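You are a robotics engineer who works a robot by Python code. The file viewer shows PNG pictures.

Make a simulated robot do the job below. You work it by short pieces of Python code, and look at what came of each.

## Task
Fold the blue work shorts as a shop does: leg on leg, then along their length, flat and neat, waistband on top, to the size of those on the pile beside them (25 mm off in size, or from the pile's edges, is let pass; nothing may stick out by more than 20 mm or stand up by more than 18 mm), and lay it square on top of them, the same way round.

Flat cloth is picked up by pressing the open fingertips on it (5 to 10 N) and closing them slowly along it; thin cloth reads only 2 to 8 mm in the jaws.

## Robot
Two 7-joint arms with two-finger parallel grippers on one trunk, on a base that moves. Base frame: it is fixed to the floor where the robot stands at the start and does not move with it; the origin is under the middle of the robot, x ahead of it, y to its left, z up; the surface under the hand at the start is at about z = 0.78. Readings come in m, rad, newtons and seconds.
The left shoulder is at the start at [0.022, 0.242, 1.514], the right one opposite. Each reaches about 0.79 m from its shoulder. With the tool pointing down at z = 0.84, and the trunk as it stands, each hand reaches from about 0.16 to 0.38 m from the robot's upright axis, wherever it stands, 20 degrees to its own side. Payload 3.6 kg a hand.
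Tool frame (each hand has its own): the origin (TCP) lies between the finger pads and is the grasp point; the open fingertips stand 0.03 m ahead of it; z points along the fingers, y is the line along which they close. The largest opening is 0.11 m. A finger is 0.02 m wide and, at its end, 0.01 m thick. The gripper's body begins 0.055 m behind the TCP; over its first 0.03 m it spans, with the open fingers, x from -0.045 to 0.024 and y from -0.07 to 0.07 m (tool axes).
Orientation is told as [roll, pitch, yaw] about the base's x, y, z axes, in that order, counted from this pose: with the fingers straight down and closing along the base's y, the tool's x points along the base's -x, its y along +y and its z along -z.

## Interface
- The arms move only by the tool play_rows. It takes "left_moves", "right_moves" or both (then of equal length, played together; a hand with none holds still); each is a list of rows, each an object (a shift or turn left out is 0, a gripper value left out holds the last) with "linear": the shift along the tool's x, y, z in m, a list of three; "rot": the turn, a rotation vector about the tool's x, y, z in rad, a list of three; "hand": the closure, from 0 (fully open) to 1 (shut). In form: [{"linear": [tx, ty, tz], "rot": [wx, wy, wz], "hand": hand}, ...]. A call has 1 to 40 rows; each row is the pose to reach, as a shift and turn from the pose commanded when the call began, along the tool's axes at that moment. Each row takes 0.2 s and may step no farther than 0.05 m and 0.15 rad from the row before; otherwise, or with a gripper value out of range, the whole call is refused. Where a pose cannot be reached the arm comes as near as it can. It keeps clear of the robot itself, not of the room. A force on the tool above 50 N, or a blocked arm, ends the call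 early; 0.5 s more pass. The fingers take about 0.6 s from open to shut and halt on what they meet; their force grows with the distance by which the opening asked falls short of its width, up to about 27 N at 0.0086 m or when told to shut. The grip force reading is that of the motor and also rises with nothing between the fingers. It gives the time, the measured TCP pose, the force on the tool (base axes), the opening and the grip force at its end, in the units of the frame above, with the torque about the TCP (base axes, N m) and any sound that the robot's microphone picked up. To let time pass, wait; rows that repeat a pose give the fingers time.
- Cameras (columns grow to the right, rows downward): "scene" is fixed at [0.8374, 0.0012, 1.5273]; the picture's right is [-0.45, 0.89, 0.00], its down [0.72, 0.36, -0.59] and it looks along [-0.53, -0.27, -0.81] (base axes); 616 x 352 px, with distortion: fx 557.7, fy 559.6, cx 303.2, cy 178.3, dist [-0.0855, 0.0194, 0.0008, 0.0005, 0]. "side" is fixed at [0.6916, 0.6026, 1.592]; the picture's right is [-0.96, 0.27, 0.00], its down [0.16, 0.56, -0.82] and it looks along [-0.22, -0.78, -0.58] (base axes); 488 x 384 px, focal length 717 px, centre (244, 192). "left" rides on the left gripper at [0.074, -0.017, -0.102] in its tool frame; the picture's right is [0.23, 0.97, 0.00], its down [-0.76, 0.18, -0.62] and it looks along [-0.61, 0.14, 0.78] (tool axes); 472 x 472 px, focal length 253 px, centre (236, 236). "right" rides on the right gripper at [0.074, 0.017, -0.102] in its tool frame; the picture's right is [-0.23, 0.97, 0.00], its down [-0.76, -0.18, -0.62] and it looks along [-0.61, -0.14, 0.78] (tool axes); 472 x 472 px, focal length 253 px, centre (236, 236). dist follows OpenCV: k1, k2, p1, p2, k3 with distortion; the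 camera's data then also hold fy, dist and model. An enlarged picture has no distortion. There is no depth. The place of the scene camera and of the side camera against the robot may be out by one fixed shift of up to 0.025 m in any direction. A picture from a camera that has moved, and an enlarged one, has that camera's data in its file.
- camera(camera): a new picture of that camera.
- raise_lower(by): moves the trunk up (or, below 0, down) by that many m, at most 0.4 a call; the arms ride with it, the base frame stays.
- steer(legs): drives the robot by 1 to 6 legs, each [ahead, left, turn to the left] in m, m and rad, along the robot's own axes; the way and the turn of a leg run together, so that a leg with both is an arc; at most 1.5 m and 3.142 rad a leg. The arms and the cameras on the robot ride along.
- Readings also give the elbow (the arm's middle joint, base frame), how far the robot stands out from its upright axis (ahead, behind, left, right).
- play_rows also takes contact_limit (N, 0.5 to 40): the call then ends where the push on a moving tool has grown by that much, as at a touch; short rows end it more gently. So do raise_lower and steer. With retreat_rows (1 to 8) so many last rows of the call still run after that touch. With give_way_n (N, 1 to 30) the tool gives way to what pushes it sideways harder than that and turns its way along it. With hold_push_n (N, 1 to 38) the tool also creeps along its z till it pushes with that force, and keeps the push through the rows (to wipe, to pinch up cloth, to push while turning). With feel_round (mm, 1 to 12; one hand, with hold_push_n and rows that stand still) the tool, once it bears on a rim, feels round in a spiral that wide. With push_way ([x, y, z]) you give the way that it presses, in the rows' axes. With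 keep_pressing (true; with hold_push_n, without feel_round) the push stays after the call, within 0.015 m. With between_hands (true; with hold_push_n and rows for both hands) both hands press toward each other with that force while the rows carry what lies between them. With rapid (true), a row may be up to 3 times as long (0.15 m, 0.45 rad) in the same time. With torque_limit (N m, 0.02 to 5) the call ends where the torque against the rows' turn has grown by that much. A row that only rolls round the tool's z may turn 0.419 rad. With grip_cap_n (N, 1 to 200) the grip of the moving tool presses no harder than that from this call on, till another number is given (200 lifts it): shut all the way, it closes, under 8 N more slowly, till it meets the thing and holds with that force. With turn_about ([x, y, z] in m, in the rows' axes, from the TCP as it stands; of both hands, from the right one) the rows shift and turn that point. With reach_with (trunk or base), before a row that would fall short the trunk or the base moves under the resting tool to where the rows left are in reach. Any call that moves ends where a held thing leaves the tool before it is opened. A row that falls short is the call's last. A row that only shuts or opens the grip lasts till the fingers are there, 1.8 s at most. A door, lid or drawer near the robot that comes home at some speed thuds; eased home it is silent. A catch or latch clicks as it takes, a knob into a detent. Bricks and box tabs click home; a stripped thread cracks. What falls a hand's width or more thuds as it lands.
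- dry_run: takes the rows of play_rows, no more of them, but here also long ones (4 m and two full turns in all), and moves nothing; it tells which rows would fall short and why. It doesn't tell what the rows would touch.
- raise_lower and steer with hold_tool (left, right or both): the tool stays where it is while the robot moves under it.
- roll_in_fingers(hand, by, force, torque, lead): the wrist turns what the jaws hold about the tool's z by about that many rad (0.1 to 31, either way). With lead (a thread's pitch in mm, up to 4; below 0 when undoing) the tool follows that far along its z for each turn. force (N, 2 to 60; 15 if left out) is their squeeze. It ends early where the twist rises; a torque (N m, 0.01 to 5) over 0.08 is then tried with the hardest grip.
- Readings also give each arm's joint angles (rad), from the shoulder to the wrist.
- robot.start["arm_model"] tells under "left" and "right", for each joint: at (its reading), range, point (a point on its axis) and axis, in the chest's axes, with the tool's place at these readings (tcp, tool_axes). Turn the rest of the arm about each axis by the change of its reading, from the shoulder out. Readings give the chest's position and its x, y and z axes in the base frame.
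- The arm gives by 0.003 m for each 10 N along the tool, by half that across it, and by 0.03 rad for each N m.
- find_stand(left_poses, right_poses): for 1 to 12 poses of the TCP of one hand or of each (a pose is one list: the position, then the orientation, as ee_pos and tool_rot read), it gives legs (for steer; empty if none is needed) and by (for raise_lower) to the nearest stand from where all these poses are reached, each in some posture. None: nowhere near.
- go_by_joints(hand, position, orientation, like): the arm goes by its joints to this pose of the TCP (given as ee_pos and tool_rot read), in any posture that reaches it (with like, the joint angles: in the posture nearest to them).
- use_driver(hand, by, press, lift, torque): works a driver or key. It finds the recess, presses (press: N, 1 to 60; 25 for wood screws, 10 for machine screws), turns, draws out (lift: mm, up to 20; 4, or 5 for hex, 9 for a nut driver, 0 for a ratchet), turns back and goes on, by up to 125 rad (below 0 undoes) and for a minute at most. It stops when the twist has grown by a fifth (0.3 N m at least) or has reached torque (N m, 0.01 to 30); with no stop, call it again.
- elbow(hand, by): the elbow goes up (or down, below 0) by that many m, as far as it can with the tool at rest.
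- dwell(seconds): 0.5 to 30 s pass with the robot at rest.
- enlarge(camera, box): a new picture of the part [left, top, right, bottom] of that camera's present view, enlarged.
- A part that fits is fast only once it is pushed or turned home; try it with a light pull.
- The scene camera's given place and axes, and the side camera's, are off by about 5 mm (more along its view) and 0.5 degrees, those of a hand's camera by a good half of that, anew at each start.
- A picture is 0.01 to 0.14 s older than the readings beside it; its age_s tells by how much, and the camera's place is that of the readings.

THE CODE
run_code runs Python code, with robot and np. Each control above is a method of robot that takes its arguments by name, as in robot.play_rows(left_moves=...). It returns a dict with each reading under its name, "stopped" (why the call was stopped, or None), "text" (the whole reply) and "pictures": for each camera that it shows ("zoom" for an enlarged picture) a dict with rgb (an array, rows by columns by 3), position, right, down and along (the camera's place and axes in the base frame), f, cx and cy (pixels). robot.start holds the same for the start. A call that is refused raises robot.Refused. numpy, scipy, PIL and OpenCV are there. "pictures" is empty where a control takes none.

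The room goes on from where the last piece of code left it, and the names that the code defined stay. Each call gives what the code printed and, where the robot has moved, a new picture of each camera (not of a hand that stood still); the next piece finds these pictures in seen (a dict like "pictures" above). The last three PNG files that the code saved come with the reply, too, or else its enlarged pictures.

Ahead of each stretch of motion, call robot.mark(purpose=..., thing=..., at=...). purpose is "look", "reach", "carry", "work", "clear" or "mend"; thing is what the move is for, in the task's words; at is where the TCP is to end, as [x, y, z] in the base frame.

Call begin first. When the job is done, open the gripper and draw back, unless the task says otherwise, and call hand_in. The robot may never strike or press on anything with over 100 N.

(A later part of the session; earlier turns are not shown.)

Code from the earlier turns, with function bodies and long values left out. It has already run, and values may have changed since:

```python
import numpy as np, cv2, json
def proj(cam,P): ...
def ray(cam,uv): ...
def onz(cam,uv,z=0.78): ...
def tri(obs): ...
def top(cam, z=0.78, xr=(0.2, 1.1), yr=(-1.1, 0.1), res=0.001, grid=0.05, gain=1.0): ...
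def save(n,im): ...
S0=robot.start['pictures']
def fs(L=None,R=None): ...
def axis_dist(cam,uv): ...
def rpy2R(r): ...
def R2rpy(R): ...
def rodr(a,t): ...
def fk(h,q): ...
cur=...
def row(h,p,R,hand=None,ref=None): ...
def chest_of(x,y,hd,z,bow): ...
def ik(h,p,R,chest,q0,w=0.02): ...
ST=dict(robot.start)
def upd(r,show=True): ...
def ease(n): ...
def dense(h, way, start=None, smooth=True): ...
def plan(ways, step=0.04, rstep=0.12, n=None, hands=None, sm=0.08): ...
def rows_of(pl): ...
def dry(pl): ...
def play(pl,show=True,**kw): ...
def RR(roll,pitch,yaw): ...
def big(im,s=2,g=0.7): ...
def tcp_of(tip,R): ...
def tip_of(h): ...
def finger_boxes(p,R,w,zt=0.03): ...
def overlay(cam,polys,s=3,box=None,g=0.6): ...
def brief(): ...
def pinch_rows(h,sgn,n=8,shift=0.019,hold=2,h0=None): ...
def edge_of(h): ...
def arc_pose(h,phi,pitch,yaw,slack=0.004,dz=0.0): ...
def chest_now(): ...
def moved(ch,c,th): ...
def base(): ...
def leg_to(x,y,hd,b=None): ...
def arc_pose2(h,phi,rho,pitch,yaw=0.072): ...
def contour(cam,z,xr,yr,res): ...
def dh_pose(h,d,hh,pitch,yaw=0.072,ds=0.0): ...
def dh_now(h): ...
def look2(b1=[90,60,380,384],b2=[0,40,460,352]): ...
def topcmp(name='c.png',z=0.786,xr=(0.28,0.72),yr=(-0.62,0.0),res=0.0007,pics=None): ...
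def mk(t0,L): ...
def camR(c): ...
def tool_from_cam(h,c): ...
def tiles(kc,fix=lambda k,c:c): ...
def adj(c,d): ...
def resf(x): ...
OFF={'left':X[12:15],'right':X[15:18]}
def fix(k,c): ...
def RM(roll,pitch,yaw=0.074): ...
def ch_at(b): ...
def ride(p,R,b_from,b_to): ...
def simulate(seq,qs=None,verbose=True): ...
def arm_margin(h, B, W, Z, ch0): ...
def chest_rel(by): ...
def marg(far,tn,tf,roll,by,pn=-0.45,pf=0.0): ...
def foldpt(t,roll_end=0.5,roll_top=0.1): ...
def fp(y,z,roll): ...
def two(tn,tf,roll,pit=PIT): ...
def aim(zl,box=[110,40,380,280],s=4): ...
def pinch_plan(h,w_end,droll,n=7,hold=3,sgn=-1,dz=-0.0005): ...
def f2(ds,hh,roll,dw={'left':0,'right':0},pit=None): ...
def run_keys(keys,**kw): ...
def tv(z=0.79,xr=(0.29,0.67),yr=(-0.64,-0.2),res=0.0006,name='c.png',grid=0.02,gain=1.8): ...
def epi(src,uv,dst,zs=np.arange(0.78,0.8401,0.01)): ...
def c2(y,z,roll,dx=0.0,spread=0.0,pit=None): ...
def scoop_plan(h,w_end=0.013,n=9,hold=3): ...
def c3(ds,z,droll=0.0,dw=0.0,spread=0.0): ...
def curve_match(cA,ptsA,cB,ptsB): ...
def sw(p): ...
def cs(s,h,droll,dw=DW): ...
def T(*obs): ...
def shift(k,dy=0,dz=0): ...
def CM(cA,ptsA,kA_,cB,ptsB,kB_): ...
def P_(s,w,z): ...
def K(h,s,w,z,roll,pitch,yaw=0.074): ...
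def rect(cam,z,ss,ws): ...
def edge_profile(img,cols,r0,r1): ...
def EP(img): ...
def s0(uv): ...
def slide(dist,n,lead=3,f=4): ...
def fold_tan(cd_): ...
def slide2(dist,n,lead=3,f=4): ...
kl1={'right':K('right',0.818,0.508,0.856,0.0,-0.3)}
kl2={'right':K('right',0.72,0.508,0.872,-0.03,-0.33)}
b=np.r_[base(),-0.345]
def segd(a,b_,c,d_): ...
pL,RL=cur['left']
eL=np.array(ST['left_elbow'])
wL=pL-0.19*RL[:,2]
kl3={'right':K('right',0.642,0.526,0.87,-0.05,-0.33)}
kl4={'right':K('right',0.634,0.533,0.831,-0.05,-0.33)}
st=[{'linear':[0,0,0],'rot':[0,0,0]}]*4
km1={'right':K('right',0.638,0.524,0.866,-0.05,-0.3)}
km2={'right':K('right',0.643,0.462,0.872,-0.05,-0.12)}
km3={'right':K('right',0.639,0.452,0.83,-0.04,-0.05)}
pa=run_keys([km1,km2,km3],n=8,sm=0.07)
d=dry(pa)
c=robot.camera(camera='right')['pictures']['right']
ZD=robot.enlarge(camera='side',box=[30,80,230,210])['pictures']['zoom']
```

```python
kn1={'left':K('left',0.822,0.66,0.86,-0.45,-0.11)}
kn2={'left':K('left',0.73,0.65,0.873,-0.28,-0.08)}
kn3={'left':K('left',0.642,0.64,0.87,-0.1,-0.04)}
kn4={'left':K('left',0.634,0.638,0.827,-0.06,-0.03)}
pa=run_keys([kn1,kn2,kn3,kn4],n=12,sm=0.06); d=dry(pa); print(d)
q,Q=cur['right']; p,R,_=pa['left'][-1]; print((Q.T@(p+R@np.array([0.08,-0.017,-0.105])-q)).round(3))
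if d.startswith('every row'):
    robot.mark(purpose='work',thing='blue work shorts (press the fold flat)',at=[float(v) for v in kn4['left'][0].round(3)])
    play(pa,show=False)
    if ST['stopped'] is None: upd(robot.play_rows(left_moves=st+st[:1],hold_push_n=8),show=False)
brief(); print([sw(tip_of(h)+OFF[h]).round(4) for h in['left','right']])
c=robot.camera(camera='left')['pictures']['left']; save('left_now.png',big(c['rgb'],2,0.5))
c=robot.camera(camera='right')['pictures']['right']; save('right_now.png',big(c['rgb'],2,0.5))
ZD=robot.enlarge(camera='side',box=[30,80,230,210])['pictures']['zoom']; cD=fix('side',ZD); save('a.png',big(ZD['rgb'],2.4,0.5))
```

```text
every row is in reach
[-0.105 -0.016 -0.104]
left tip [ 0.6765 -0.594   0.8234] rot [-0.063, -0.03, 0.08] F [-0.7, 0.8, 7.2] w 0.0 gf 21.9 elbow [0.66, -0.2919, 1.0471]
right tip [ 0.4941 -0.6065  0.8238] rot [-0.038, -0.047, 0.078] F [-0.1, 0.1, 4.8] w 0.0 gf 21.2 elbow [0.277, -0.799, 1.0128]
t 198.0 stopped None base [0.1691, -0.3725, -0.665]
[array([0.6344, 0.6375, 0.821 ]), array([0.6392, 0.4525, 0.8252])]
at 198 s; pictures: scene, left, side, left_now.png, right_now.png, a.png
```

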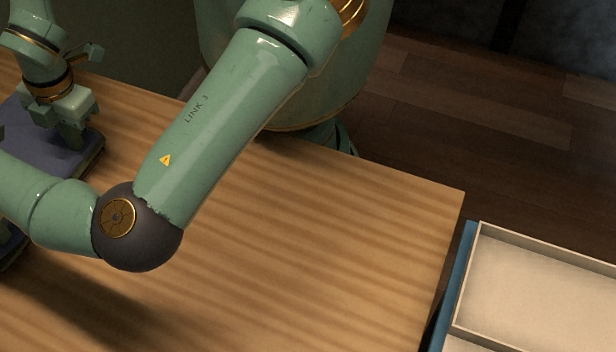

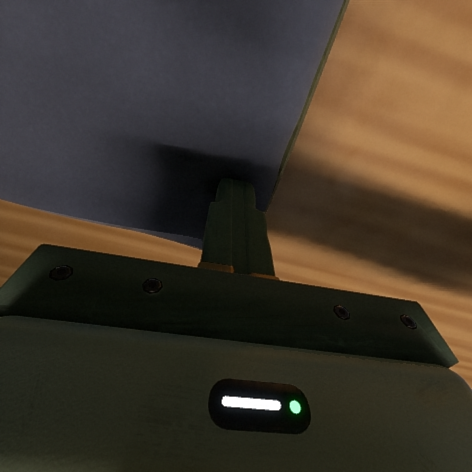

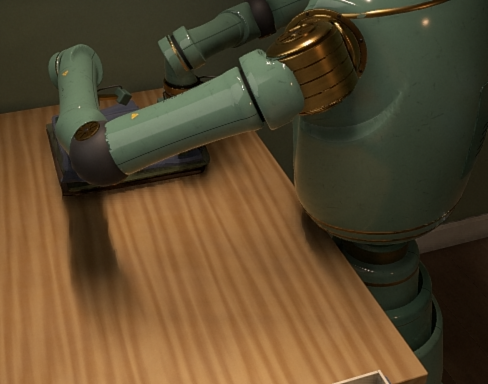

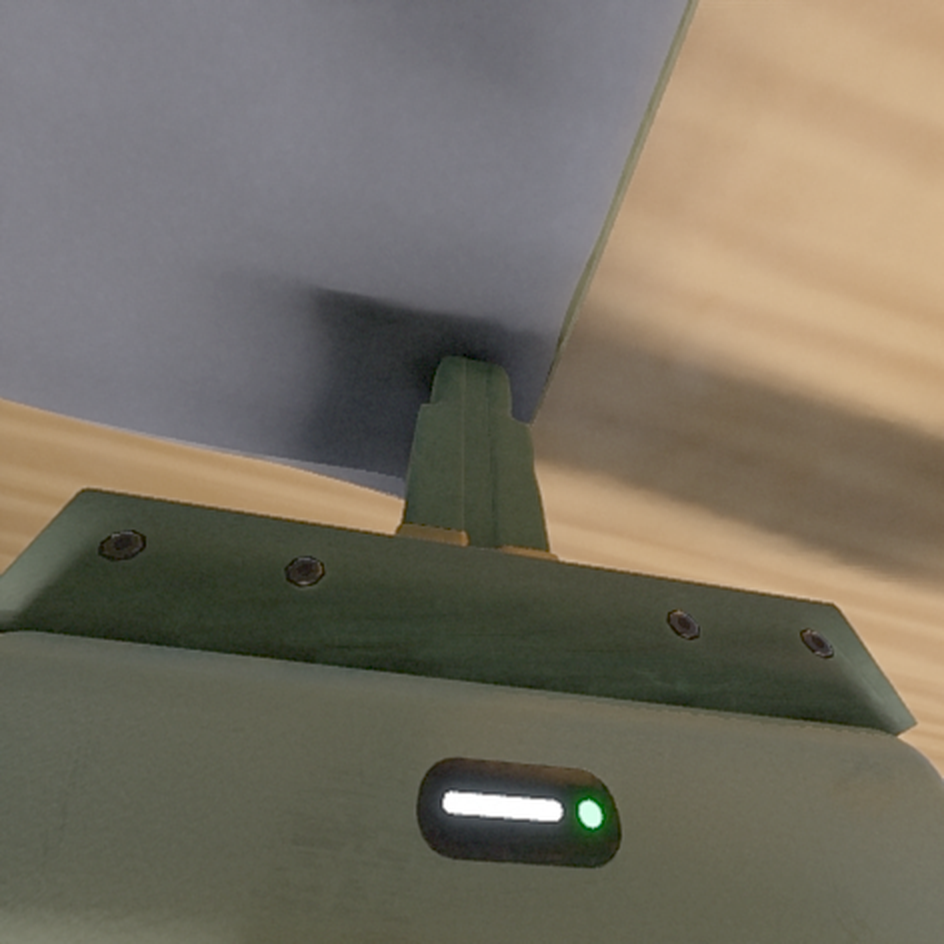

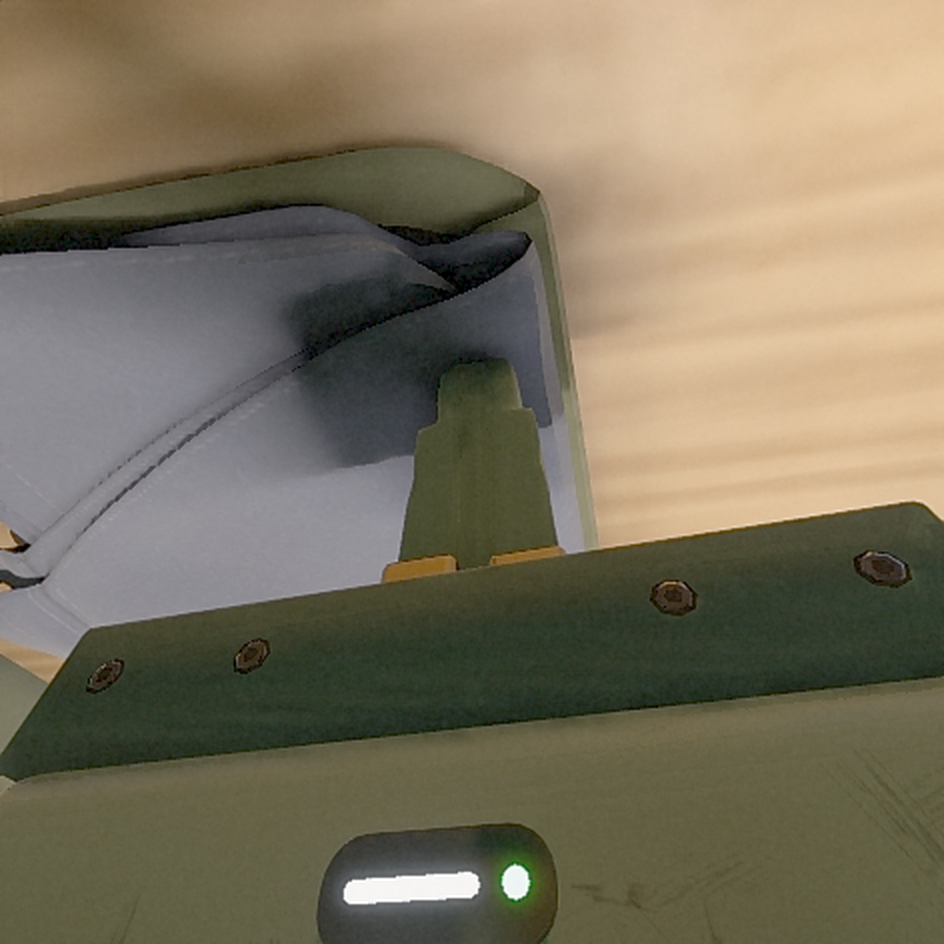

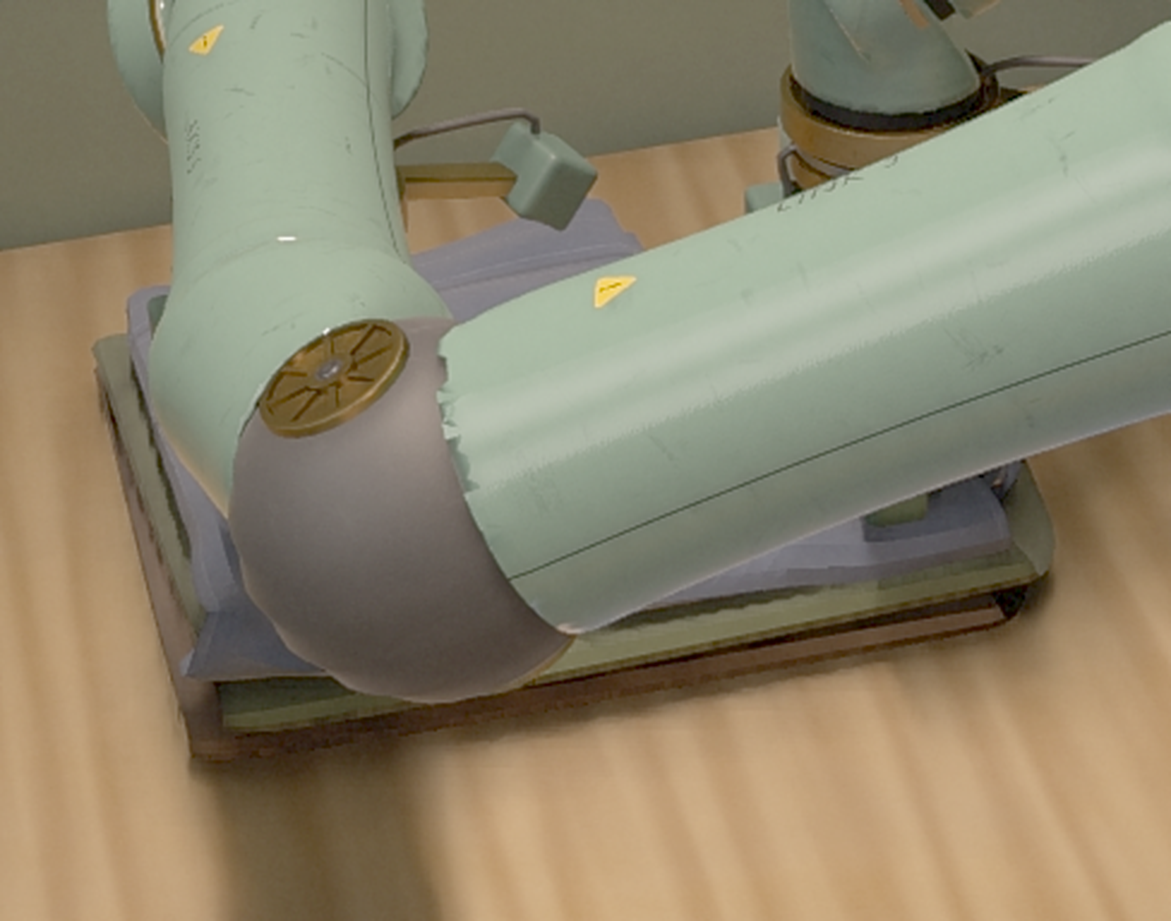

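```python
ko1={'left':K('left',0.638,0.64,0.872,-0.08,-0.04),'right':K('right',0.642,0.45,0.865,-0.03,-0.08)}
ko2={'left':K('left',0.79,0.68,1.06,-0.4,-0.14),'right':K('right',0.715,0.425,0.975,0.0,-0.38)}
pa=run_keys([ko1,ko2],n=13,sm=0.06)
for h in('left','right'):
    for i,(p,R,_) in enumerate(pa[h]): pa[h][i]=(p,R,float(np.interp(i,[3,10],[1.0,0.0])))
d=dry(pa); print(d)
if d.startswith('every row'):
    robot.mark(purpose='clear',thing='blue work shorts',at=[float(v) for v in ko2['left'][0].round(3)])
    play(pa,show=False); brief()
ZD=robot.enlarge(camera='side',box=[30,80,230,210])['pictures']['zoom']; cD=fix('side',ZD); save('a.png',big(ZD['rgb'],2.4,0.5))
ZR=robot.enlarge(camera='right',box=[55,0,365,310])['pictures']['zoom']; cR3=fix('right',ZR); save('b.png',big(ZR['rgb'],2.4,0.5))
ZL=robot.enlarge(camera='left',box=[220,0,472,252])['pictures']['zoom']; cL=fix('left',ZL); save('c.png',big(ZL['rgb'],2.2,0.5))
```

```text
every row is in reach
left tip [ 0.728  -0.7478  1.0591] rot [-0.394, -0.133, 0.128] F [0.6, -0.5, -0.3] w 0.1096 gf 0.1 elbow [0.643, -0.3971, 1.167]
right tip [ 0.4711 -0.684   0.9722] rot [-0.001, -0.382, 0.07] F [-0.1, 0.1, 0.1] w 0.1098 gf 0.1 elbow [0.202, -0.884, 1.0721]
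t 200.9 stopped None base [0.1691, -0.3725, -0.665]
at 201 s; pictures: scene, right, left, side, a.png, b.png, c.png
```

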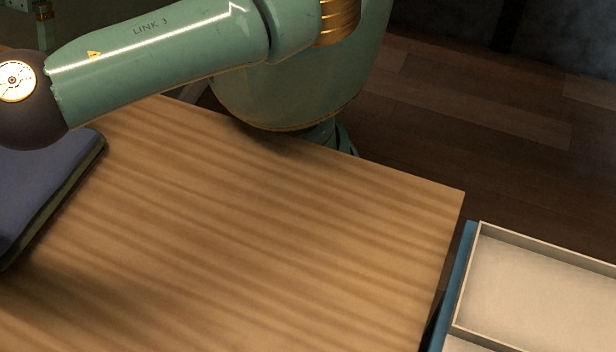

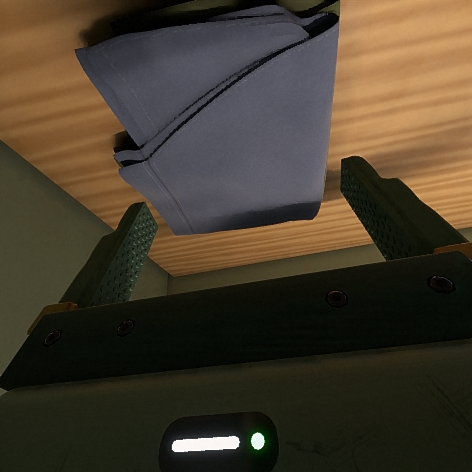

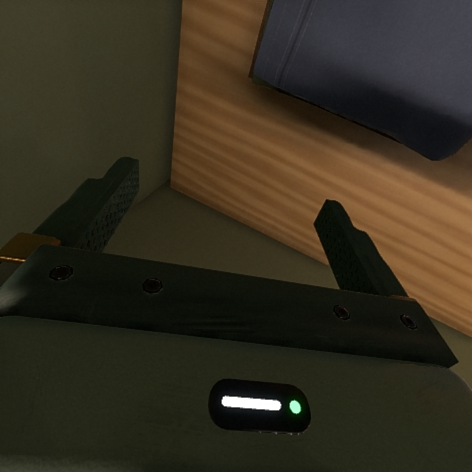

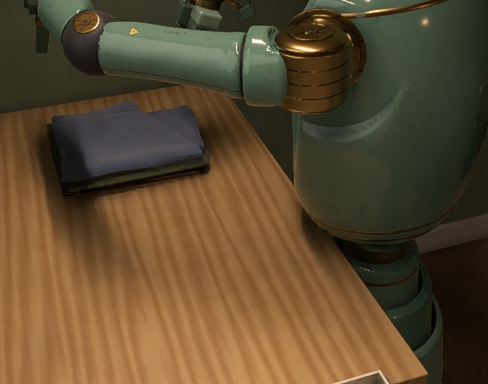

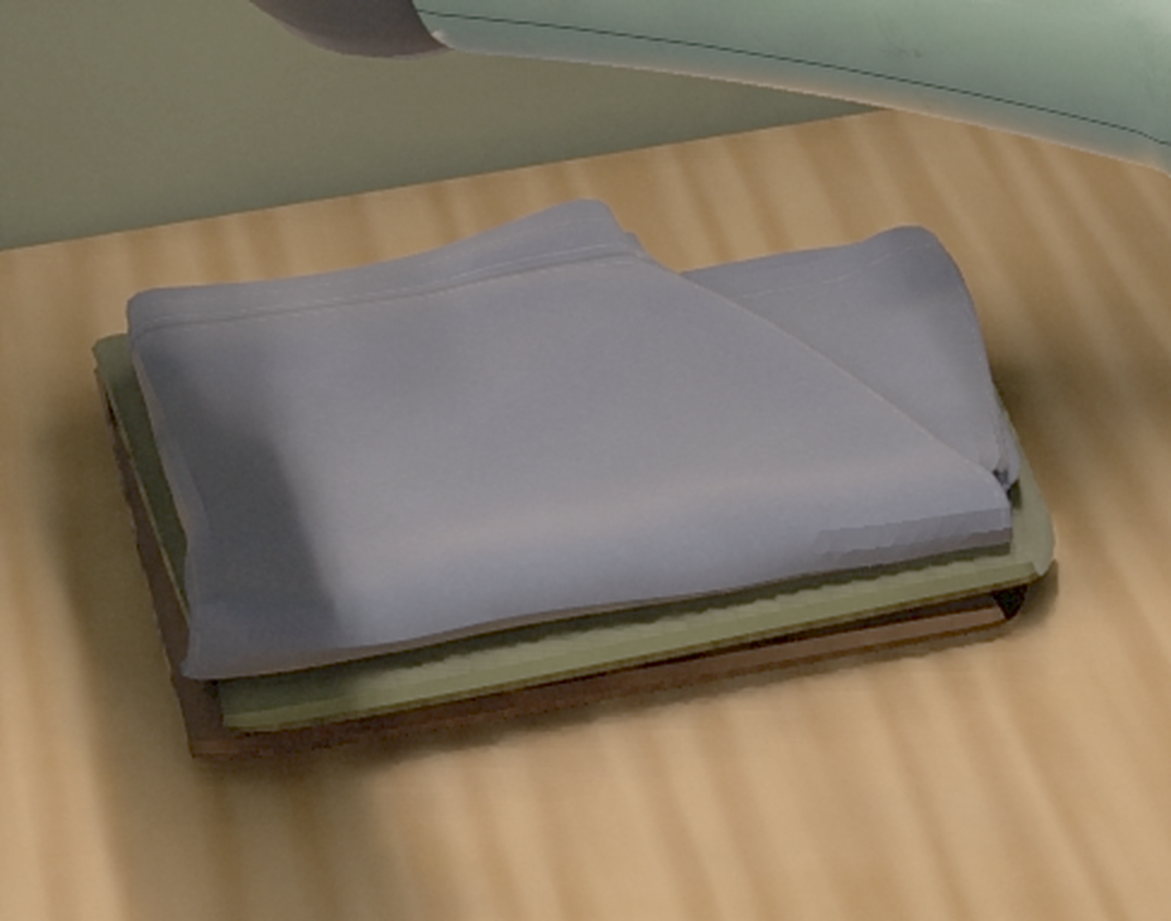

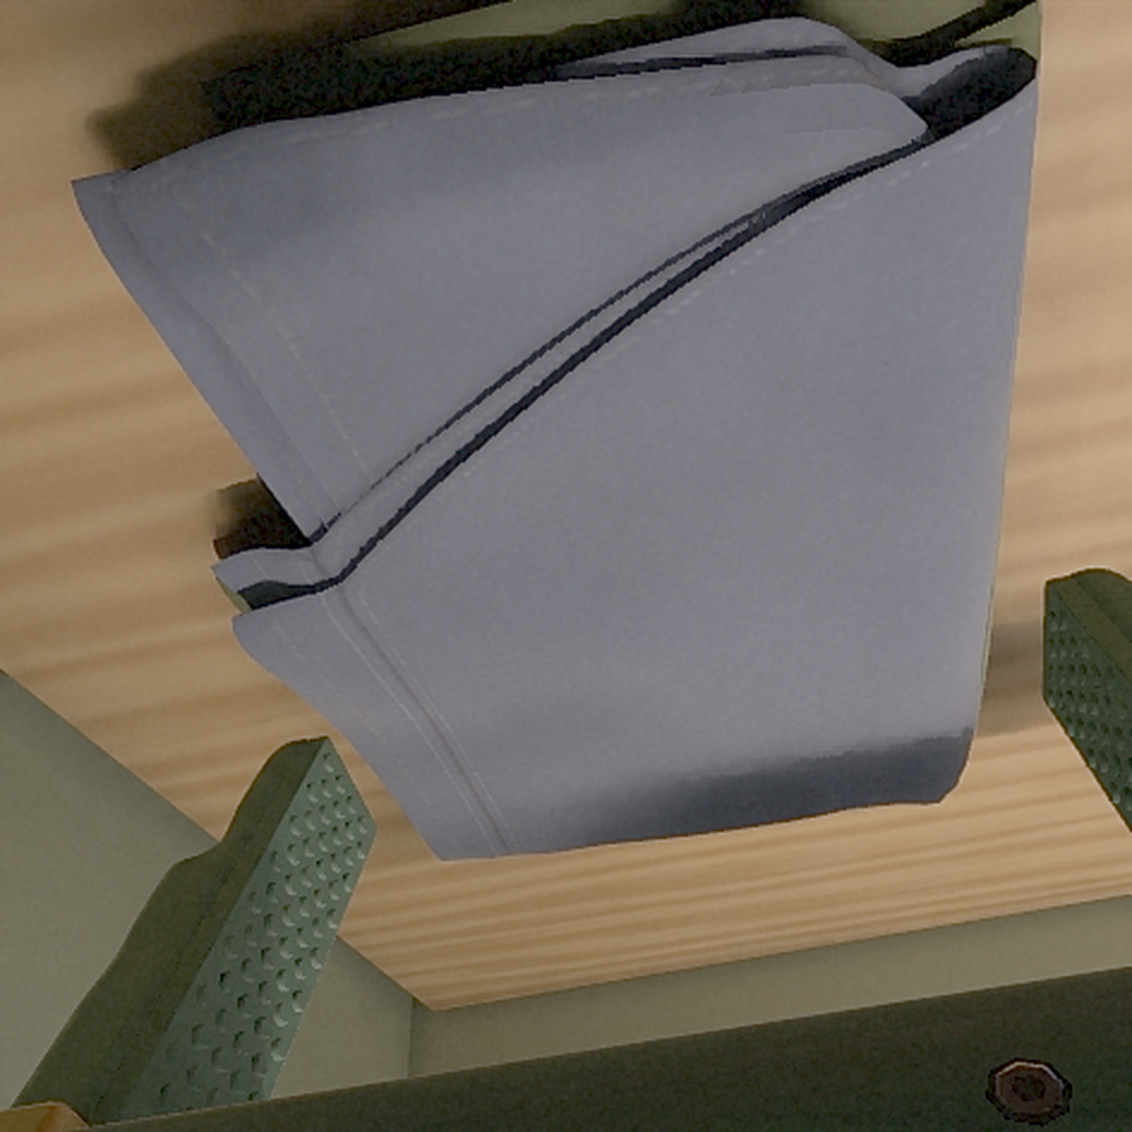

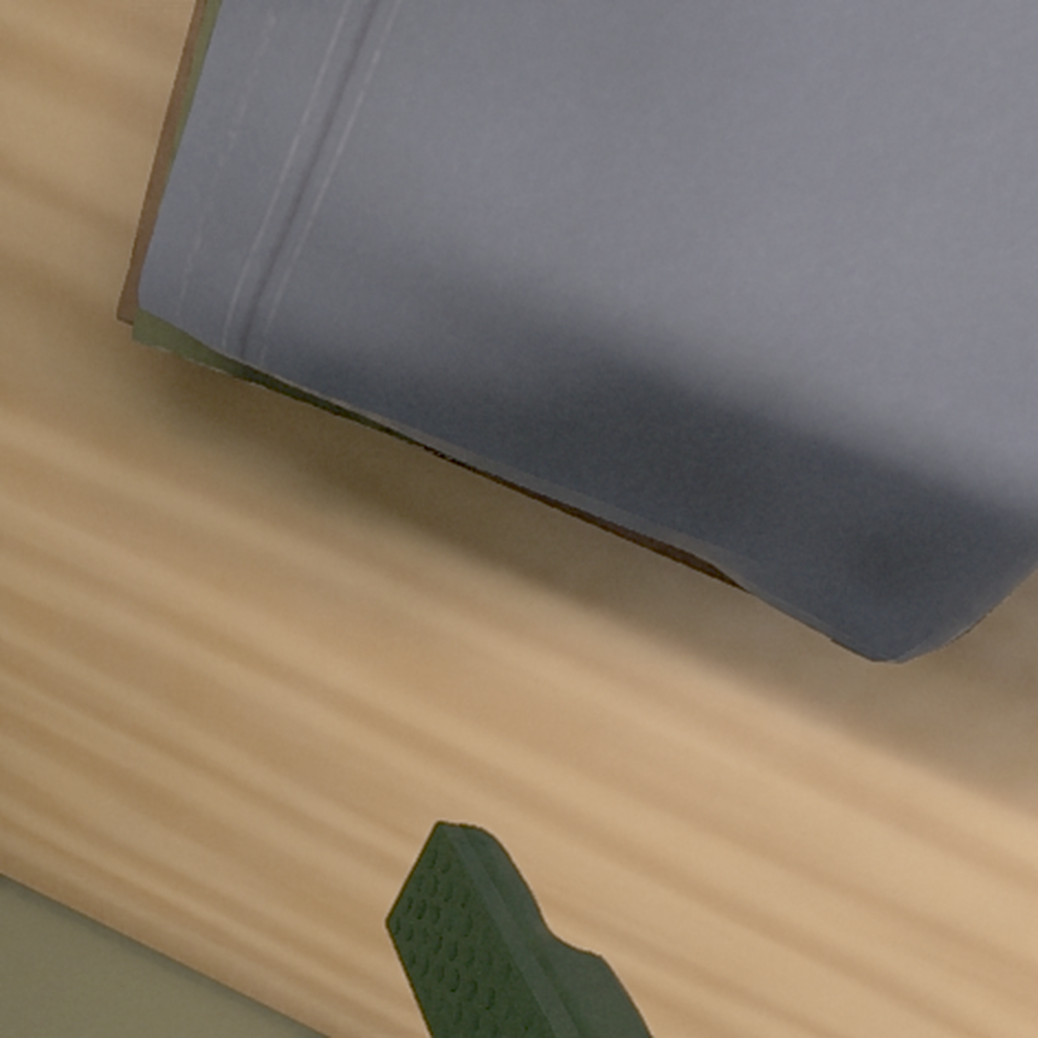

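```python
print('band near top corner',T((cR3,(233,617),2.4),(cD,(602,201),2.4)))
print('band near lower corner',T((cR3,(212,568),2.4),(cD,(634,235),2.4)))
print('band near seam',T((cR3,(342,583),2.4),(cD,(643,252),2.4)))
print('band far corner',T((cR3,(440,859),2.4),(cD,(129,298),2.4),(cL,(139,305),2.2)))
print('olive far corner',T((cD,(93,348),2.4),(cL,(133,338),2.2)))
print('fold near apex',T((cR3,(1036,66),2.4),(cD,(1011,527),2.4)))
print('hem corner',T((cR3,(112,182),2.4),(cD,(930,229),2.4)), sw(onz(cR3,np.array((72,181))/2.4,0.817)).round(3))
print('band edge');CM(cD,[(150,288),(230,285),(300,277)],2.4,cL,[(139,305),(148,260),(168,180),(195,90),(225,0)],2.2)
print('band edge R');CM(cD,[(300,277),(380,262),(440,246),(500,225),(560,204)],2.4,cR3,[(233,617),(238,640),(270,672),(320,710),(350,745),(400,810),(440,859)],2.4)
print('seam R');CM(cD,[(200,322),(280,315),(360,302),(440,287),(520,268),(600,256)],2.4,cR3,[(342,583),(360,620),(405,680),(450,745),(485,810),(505,853)],2.4)
print('waist near edge');CM(cD,[(700,283),(760,320),(820,358),(880,398),(940,440),(975,462),(997,480),(1007,500)],2.4,cR3,[(342,583),(380,540),(430,487),(520,415),(620,335),(720,265),(830,195),(930,143),(980,118),(1020,92),(1036,75),(1036,62)],2.4)
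print('crease');CM(cD,[(135,360),(155,410),(172,460),(186,520),(190,560)],2.4,cL,[(240,360),(400,425),(560,490),(700,545),(745,585)],2.2)
print('far silhouette from the right camera')
for uv in [(520,855),(620,840),(720,828),(800,815),(860,803),(935,802),(960,780),(972,735)]:
    print(uv,[sw(onz(cR3,np.array(uv)/2.4,z)).round(3).tolist() for z in(0.825,0.83,0.835,0.84)])
Zs=robot.enlarge(camera='scene',box=[0,120,140,285])['pictures']['zoom']; cs_=fix('scene',Zs); save('b.png',big(Zs['rgb'],2,0.4))
Zd=robot.enlarge(camera='side',box=[55,135,215,200])['pictures']['zoom']; cd_=fix('side',Zd); save('a.png',big(Zd['rgb'],2.4,0.45))
print(fold_tan(cd_),fold_tan(cs_))
for uv in [(1036,100),(1025,260),(1008,430),(992,600),(975,725)]:
    print(uv,sw(onz(cR3,np.array(uv)/2.4,0.823)).round(4))
for uv in [(900,660),(960,625),(1030,555)]:
    print(uv,sw(onz(cL,np.array(uv)/2.2,0.823)).round(4))
```

```text
band near top corner (array([0.866, 0.502, 0.834]), array([0.0012, 0.0012]))
band near lower corner (array([0.869, 0.492, 0.818]), array([0.0009, 0.0009]))
band near seam (array([0.824, 0.496, 0.835]), array([0.0003, 0.0003]))
band far corner (array([0.871, 0.677, 0.825]), array([0.0026, 0.0027, 0.0043]))
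olive far corner (array([0.882, 0.692, 0.799]), array([0.003, 0.003]))
fold near apex (array([0.616, 0.416, 0.822]), array([0.001, 0.001]))
hem corner (array([0.821, 0.386, 0.825]), array([0.001, 0.001])) [0.832 0.386 0.817]
band edge
   (150, 288) [0.873 0.671 0.826] 0.0 [140. 299.]
   (230, 285) [0.875 0.642 0.82 ] 0.0 [168. 180.]
   (300, 277) [0.874 0.617 0.82 ] 0.0 [203.  67.]
band edge R
   (300, 277) [0.874 0.616 0.82 ] 0.0 [377. 780.]
   (380, 262) [0.871 0.587 0.822] 0.0 [350. 744.]
   (440, 246) [0.868 0.564 0.826] 0.0 [327. 718.]
   (500, 225) [0.868 0.541 0.831] 0.0 [294. 690.]
   (560, 204) [0.867 0.518 0.836] 0.0 [257. 659.]
seam R
   (200, 322) [0.834 0.657 0.83 ] 0.0 [494. 830.]
   (280, 315) [0.831 0.629 0.829] 0.0001 [477. 795.]
   (360, 302) [0.828 0.6   0.831] 0.0 [458. 760.]
   (440, 287) [0.826 0.571 0.832] 0.0 [433. 720.]
   (520, 268) [0.825 0.542 0.836] 0.0 [403. 677.]
   (600, 256) [0.826 0.512 0.834] 0.0 [358. 617.]
waist near edge
   (700, 283) [0.798 0.481 0.833] 0.0 [398. 521.]
   (760, 320) [0.767 0.466 0.831] 0.0001 [473. 452.]
   (820, 358) [0.735 0.452 0.83 ] 0.0 [567. 377.]
   (880, 398) [0.702 0.439 0.829] 0.0 [678. 295.]
   (940, 440) [0.667 0.427 0.83 ] 0.0 [813. 206.]
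   (975, 462) [0.646 0.42  0.832] 0.0 [908. 154.]
   (997, 480) [0.631 0.417 0.833] 0.0 [978. 119.]
   (1007, 500) [0.623 0.416 0.83 ] 0.0 [1014.   96.]
crease
   (135, 360) [0.841 0.68  0.814] 0.0016 [240. 360.]
   (155, 410) [0.809 0.679 0.812] 0.0 [335. 398.]
   (172, 460) [0.767 0.678 0.815] 0.0 [461. 450.]
   (186, 520) [0.73  0.679 0.812] 0.0 [578. 497.]
   (190, 560) [0.716 0.681 0.805] 0.0 [621. 514.]
far silhouette from the right camera
(520, 855) [[0.833, 0.691, 0.825], [0.83, 0.683, 0.83], [0.828, 0.675, 0.835], [0.825, 0.668, 0.84]]
(620, 840) [[0.782, 0.694, 0.825], [0.78, 0.686, 0.83], [0.778, 0.678, 0.835], [0.776, 0.67, 0.84]]
(720, 828) [[0.731, 0.7, 0.825], [0.731, 0.692, 0.83], [0.73, 0.684, 0.835], [0.729, 0.676, 0.84]]
(800, 815) [[0.691, 0.701, 0.825], [0.692, 0.693, 0.83], [0.692, 0.685, 0.835], [0.692, 0.677, 0.84]]
(860, 803) [[0.662, 0.7, 0.825], [0.663, 0.692, 0.83], [0.663, 0.684, 0.835], [0.664, 0.676, 0.84]]
(935, 802) [[0.625, 0.712, 0.825], [0.627, 0.704, 0.83], [0.628, 0.695, 0.835], [0.63, 0.687, 0.84]]
(960, 780) [[0.614, 0.696, 0.825], [0.616, 0.688, 0.83], [0.618, 0.68, 0.835], [0.619, 0.672, 0.84]]
(972, 735) [[0.611, 0.661, 0.825], [0.613, 0.653, 0.83], [0.615, 0.646, 0.835], [0.617, 0.639, 0.84]]
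[0.627, 0.629, 0.6285, 0.631, 0.6005, 0.6305] [0.623, 0.624, 0.623, 0.626, 0.6245, 0.626]
(1036, 100) [0.6155 0.4209 0.823 ]
(1025, 260) [0.6135 0.4564 0.823 ]
(1008, 430) [0.6121 0.5068 0.823 ]
(992, 600) [0.6099 0.5794 0.823 ]
(975, 725) [0.6098 0.6564 0.823 ]
(900, 660) [0.6306 0.6832 0.823 ]
(960, 625) [0.625  0.6698 0.823 ]
(1030, 555) [0.6242 0.6493 0.823 ]
at 201 s; pictures: b.png, a.png
```

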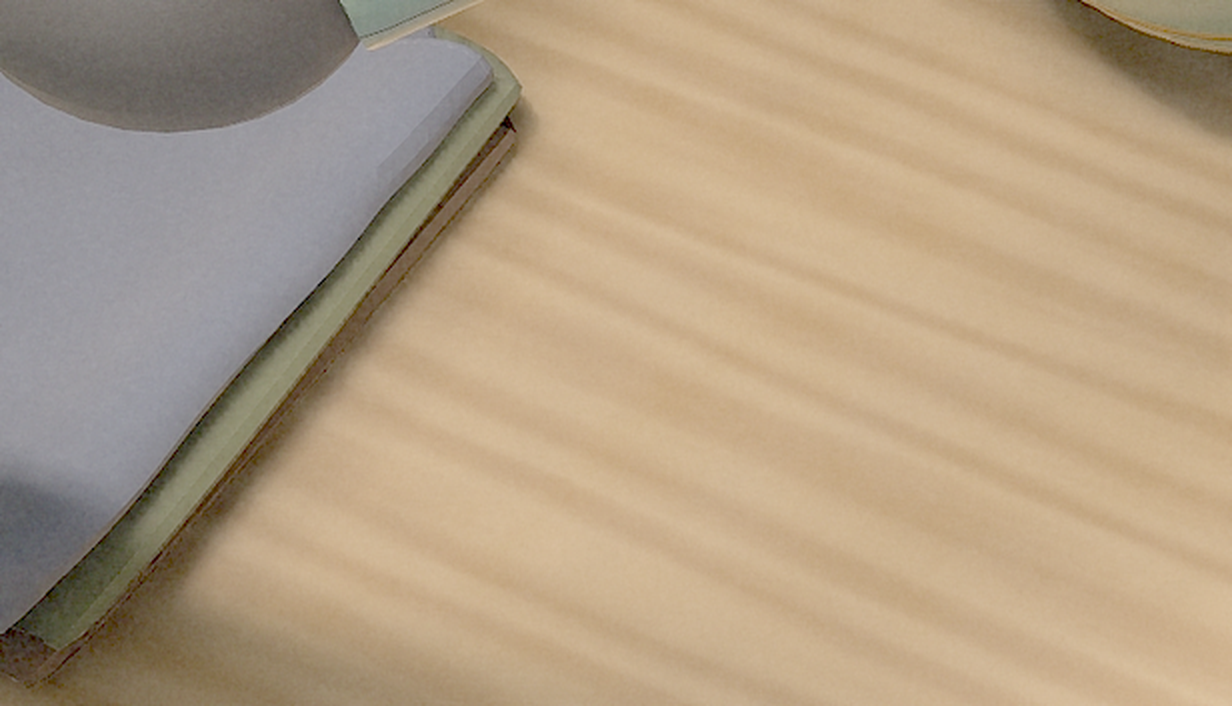

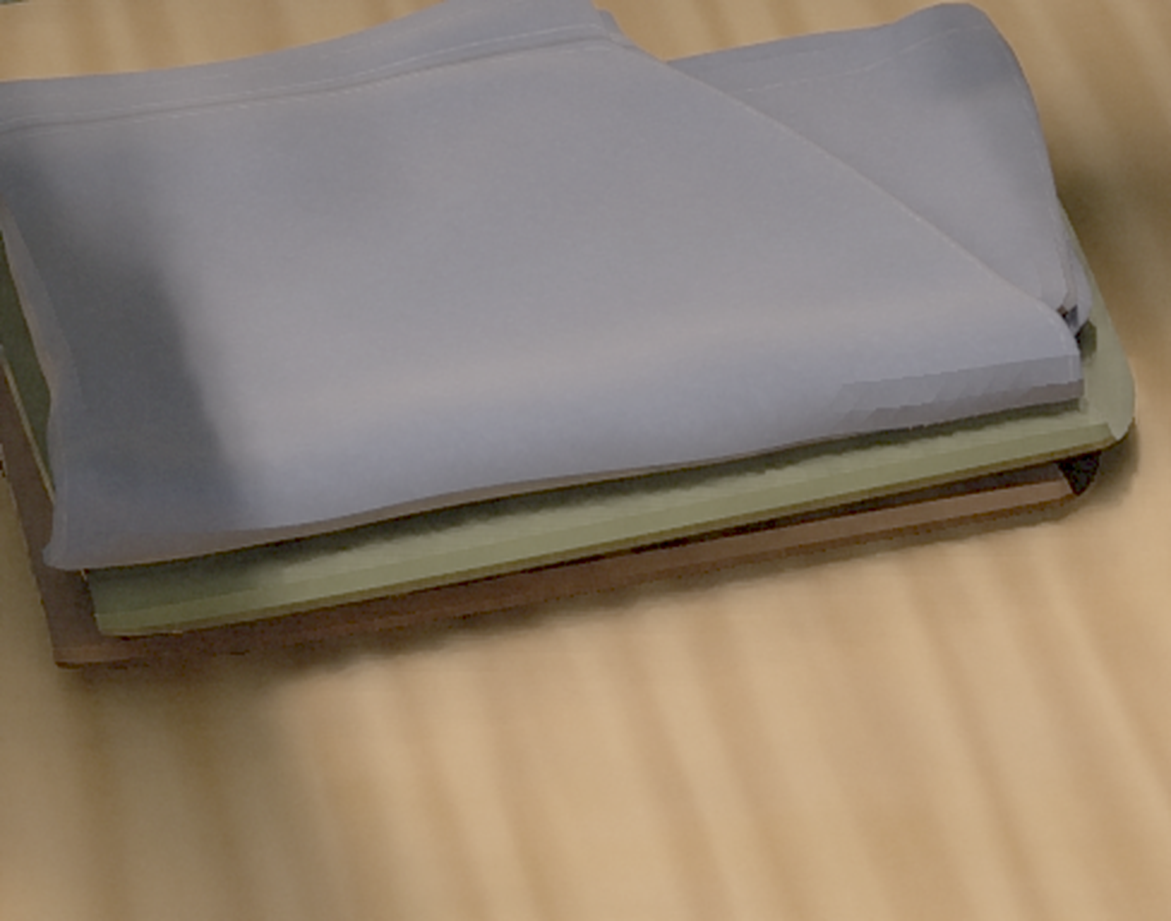

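```python
Zc=robot.enlarge(camera='side',box=[45,140,115,200])['pictures']['zoom']; cc=fix('side',Zc); save('a.png',big(Zc['rgb'],2.4,0.4))
Zr=robot.enlarge(camera='right',box=[240,170,340,250])['pictures']['zoom']; crr=fix('right',Zr); save('b.png',big(Zr['rgb'],2,0.42))
Zl=robot.enlarge(camera='left',box=[372,100,472,180])['pictures']['zoom']; cll=fix('left',Zl); save('c.png',big(Zl['rgb'],2,0.4))
```

```text
at 201 s; pictures: a.png, b.png, c.png
```

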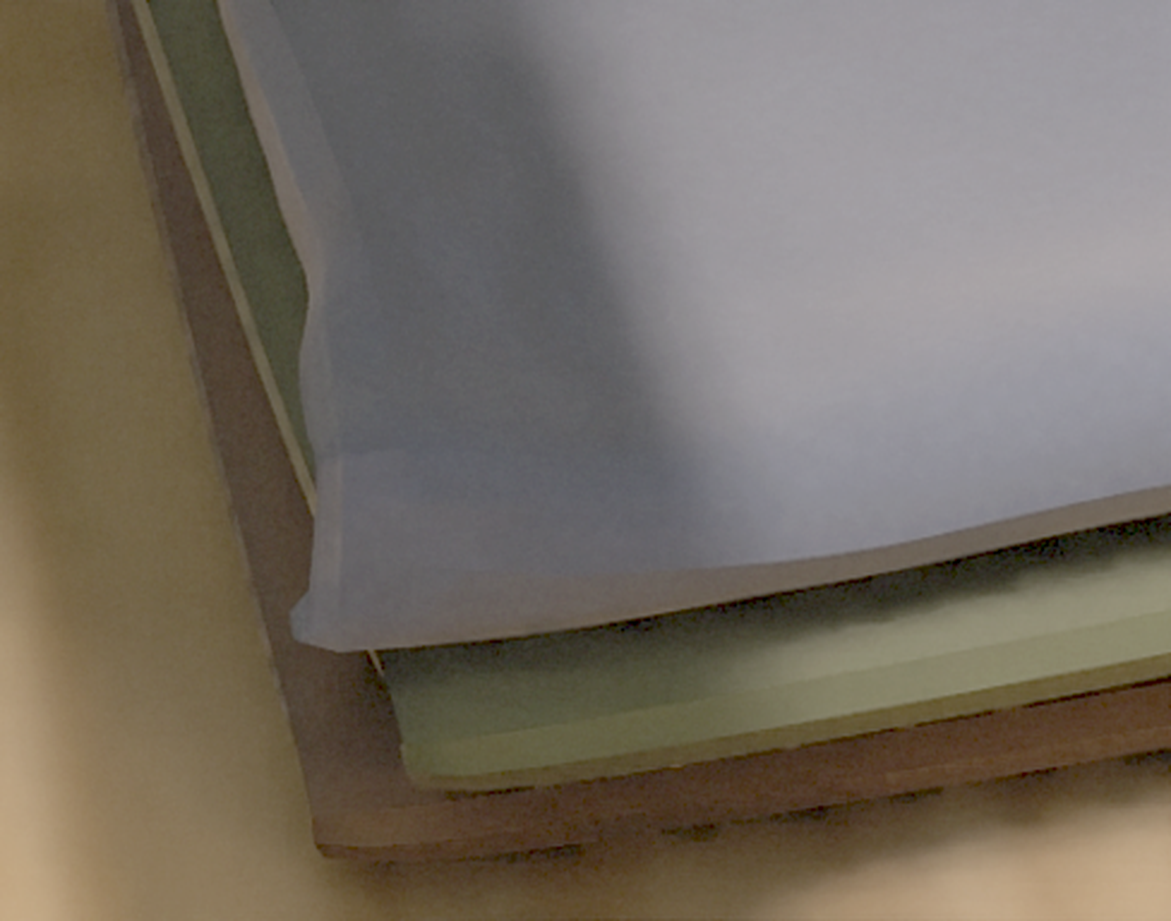

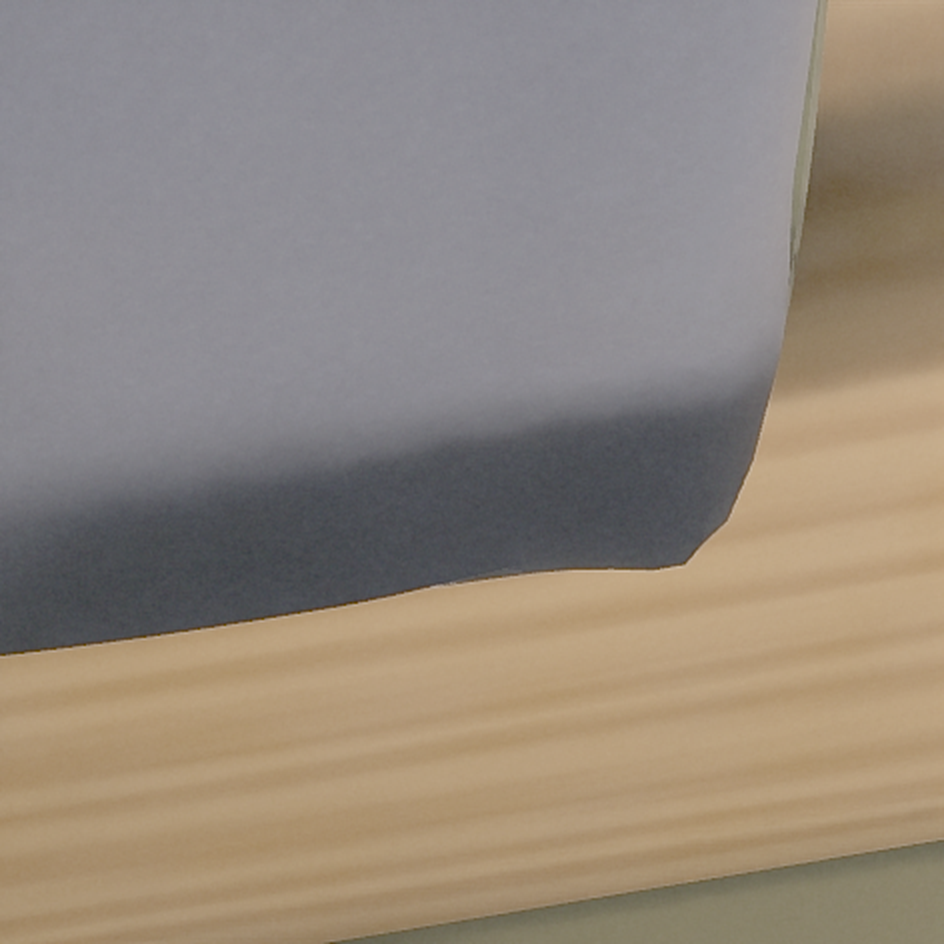

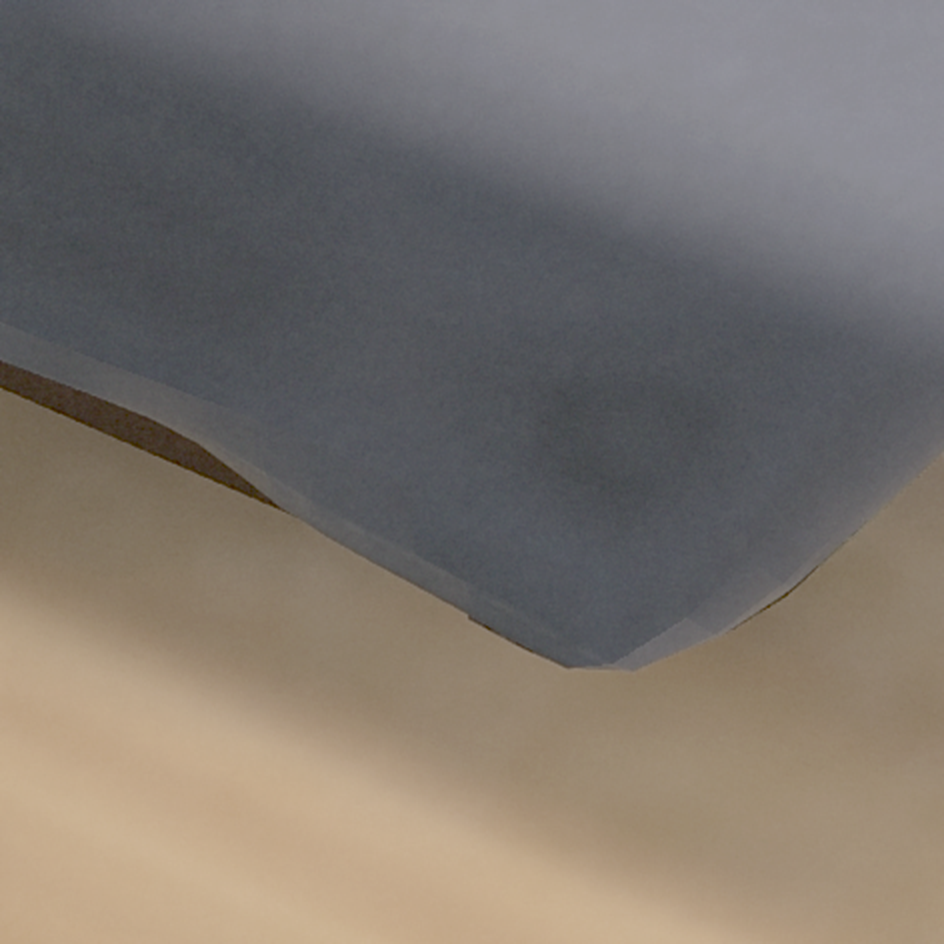

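```python
print(T((cc,(335,455),2.4),(crr,(686,565),2)))
print(T((cc,(335,455),2.4),(crr,(686,565),2),(cll,(605,665),2)))
print(T((crr,(686,565),2),(cll,(605,665),2)))
CM(crr,[(250,620),(430,586),(560,570),(640,568),(686,565),(728,520)],2,cc,[(270,20),(315,120),(345,200),(350,260),(335,330),(328,400),(335,455),(332,540),(328,630)],2.4)
# is anything else out of place?
for k in ['scene','side']:
    c=robot.camera(camera=k)['pictures'][k]
    save(k+'_cmp.png',big(np.hstack([S0[k]['rgb'],c['rgb']]),1.3,0.7))
```

```text
(array([0.628, 0.684, 0.843]), array([0.0002, 0.0002]))
(array([0.633, 0.683, 0.84 ]), array([0.0017, 0.0059, 0.0063]))
(array([0.634, 0.679, 0.844]), array([0.0059, 0.0059]))
   (250, 620) [0.705 0.676 0.843] 0.0 [317. 127.]
   (430, 586) [0.673 0.677 0.842] 0.0 [350. 261.]
   (560, 570) [0.649 0.683 0.84 ] 0.0 [330. 380.]
   (640, 568) [0.635 0.684 0.842] 0.0 [332. 429.]
   (686, 565) [0.627 0.685 0.843] 0.0 [335. 460.]
   (728, 520) [0.618 0.688 0.833] 0.0 [331. 572.]
at 201 s; pictures: scene_cmp.png, side_cmp.png
```

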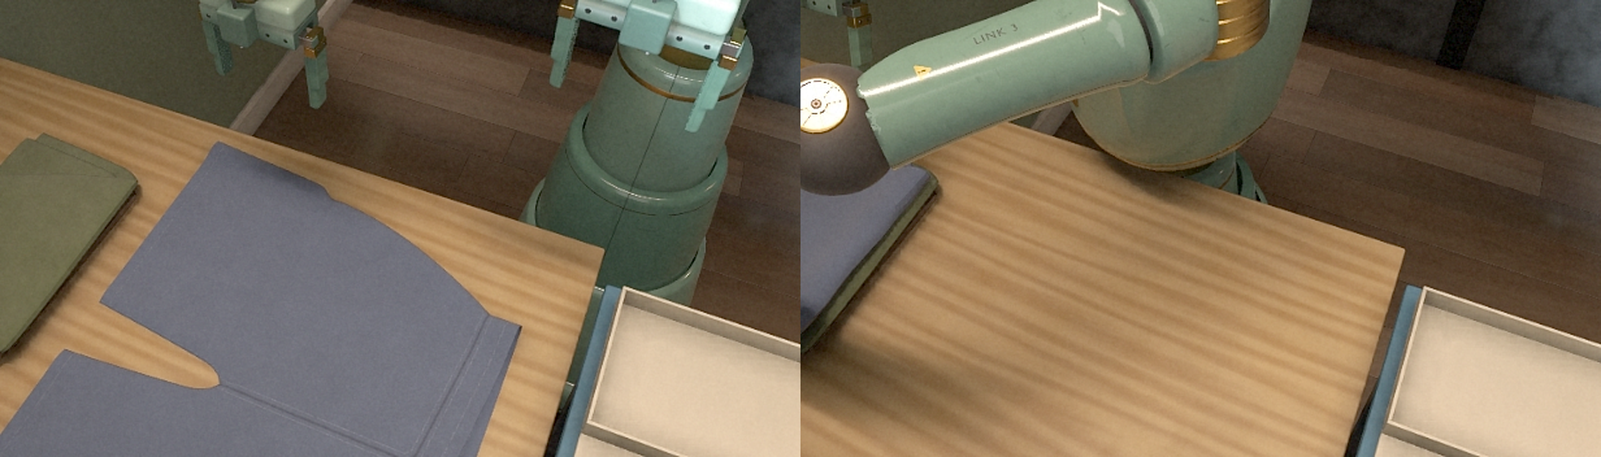

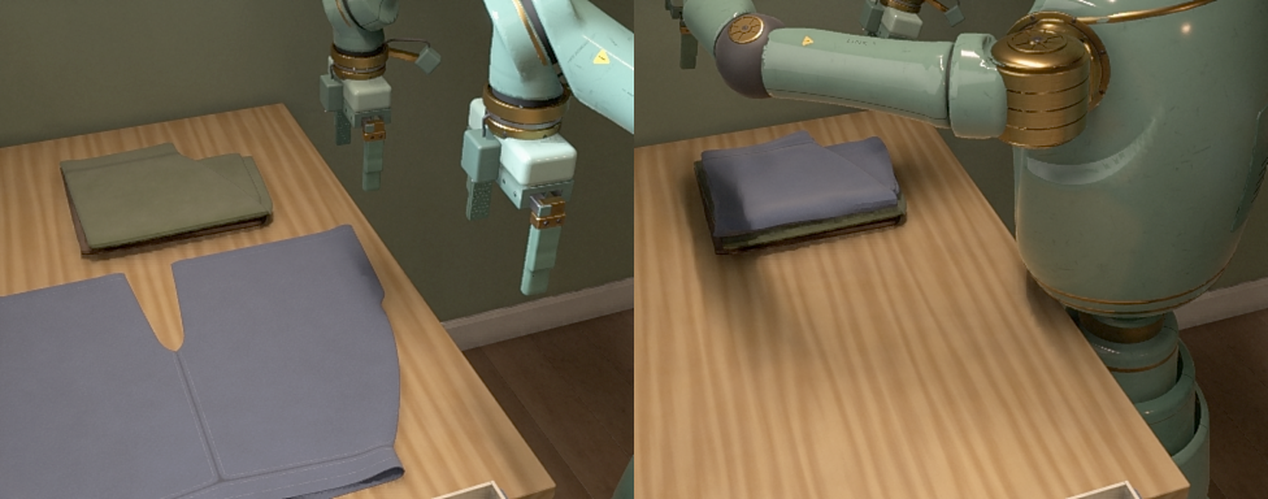

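```python
kp1={'left':K('left',0.676,0.674,0.885,-0.05,-0.06)}
kp2={'left':K('left',0.671,0.675,0.827,0.0,-0.04)}
b=np.r_[base(),-0.345]
simulate([('now',b,{'left':cur['left']}),('1',b,kp1),('2',b,kp2)]);
pa=run_keys([kp1,kp2],n=12,sm=0.06,hands={'left':0.36}); d=dry(pa); print(d)
if d.startswith('every row'):
    robot.mark(purpose='work',thing='blue work shorts (press the far corner flat)',at=[float(v) for v in kp2['left'][0].round(3)])
    play(pa,show=False)
    if ST['stopped'] is None: upd(robot.play_rows(left_moves=st+st[:1],hold_push_n=10),show=False)
brief(); print([sw(tip_of(h)+OFF[h]).round(4) for h in['left','right']])
c=robot.camera(camera='left')['pictures']['left']; save('left_now.png',big(c['rgb'],2,0.5))
ZR=robot.enlarge(camera='right',box=[55,0,365,310])['pictures']['zoom']; cR3=fix('right',ZR); save('b.png',big(ZR['rgb'],2.4,0.5))
```

```text
now   left  err 0.0000 dist 0.544 elbow [ 0.64 -0.4   1.17] ymin -0.40 zmin 1.17 wrist(chest) [0.51 0.09 0.17] q [ 1.68  0.19 -1.13  1.08  1.76 -1.87  2.17]
1     left  err 0.0000 dist 0.512 elbow [ 0.66 -0.34  1.09] ymin -0.39 zmin 1.09 wrist(chest) [0.52 0.13 0.02] q [ 1.43  0.38 -1.28  1.31  1.84 -1.98  2.25]
2     left  err 0.0000 dist 0.530 elbow [ 0.65 -0.35  1.06] ymin -0.35 zmin 1.06 wrist(chest) [ 0.54  0.13 -0.04] q [ 1.34  0.34 -1.29  1.19  1.75 -1.9   2.15]
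every row is in reach
left tip [ 0.7168 -0.6294  0.8251] rot [-0.003, -0.037, 0.07] F [0.1, 0.0, 2.5] w 0.0683 gf 0.1 elbow [0.6469, -0.3459, 1.057]
right tip [ 0.4714 -0.6838  0.9716] rot [-0.001, -0.382, 0.07] F [-0.1, 0.2, -0.1] w 0.1098 gf 0.0 elbow [0.2028, -0.8839, 1.0721]
t 205.7 stopped None base [0.1691, -0.3725, -0.665]
[array([0.6724, 0.6753, 0.8227]), array([0.7149, 0.4248, 0.973 ])]
at 206 s; pictures: scene, left, side, left_now.png, b.png
```

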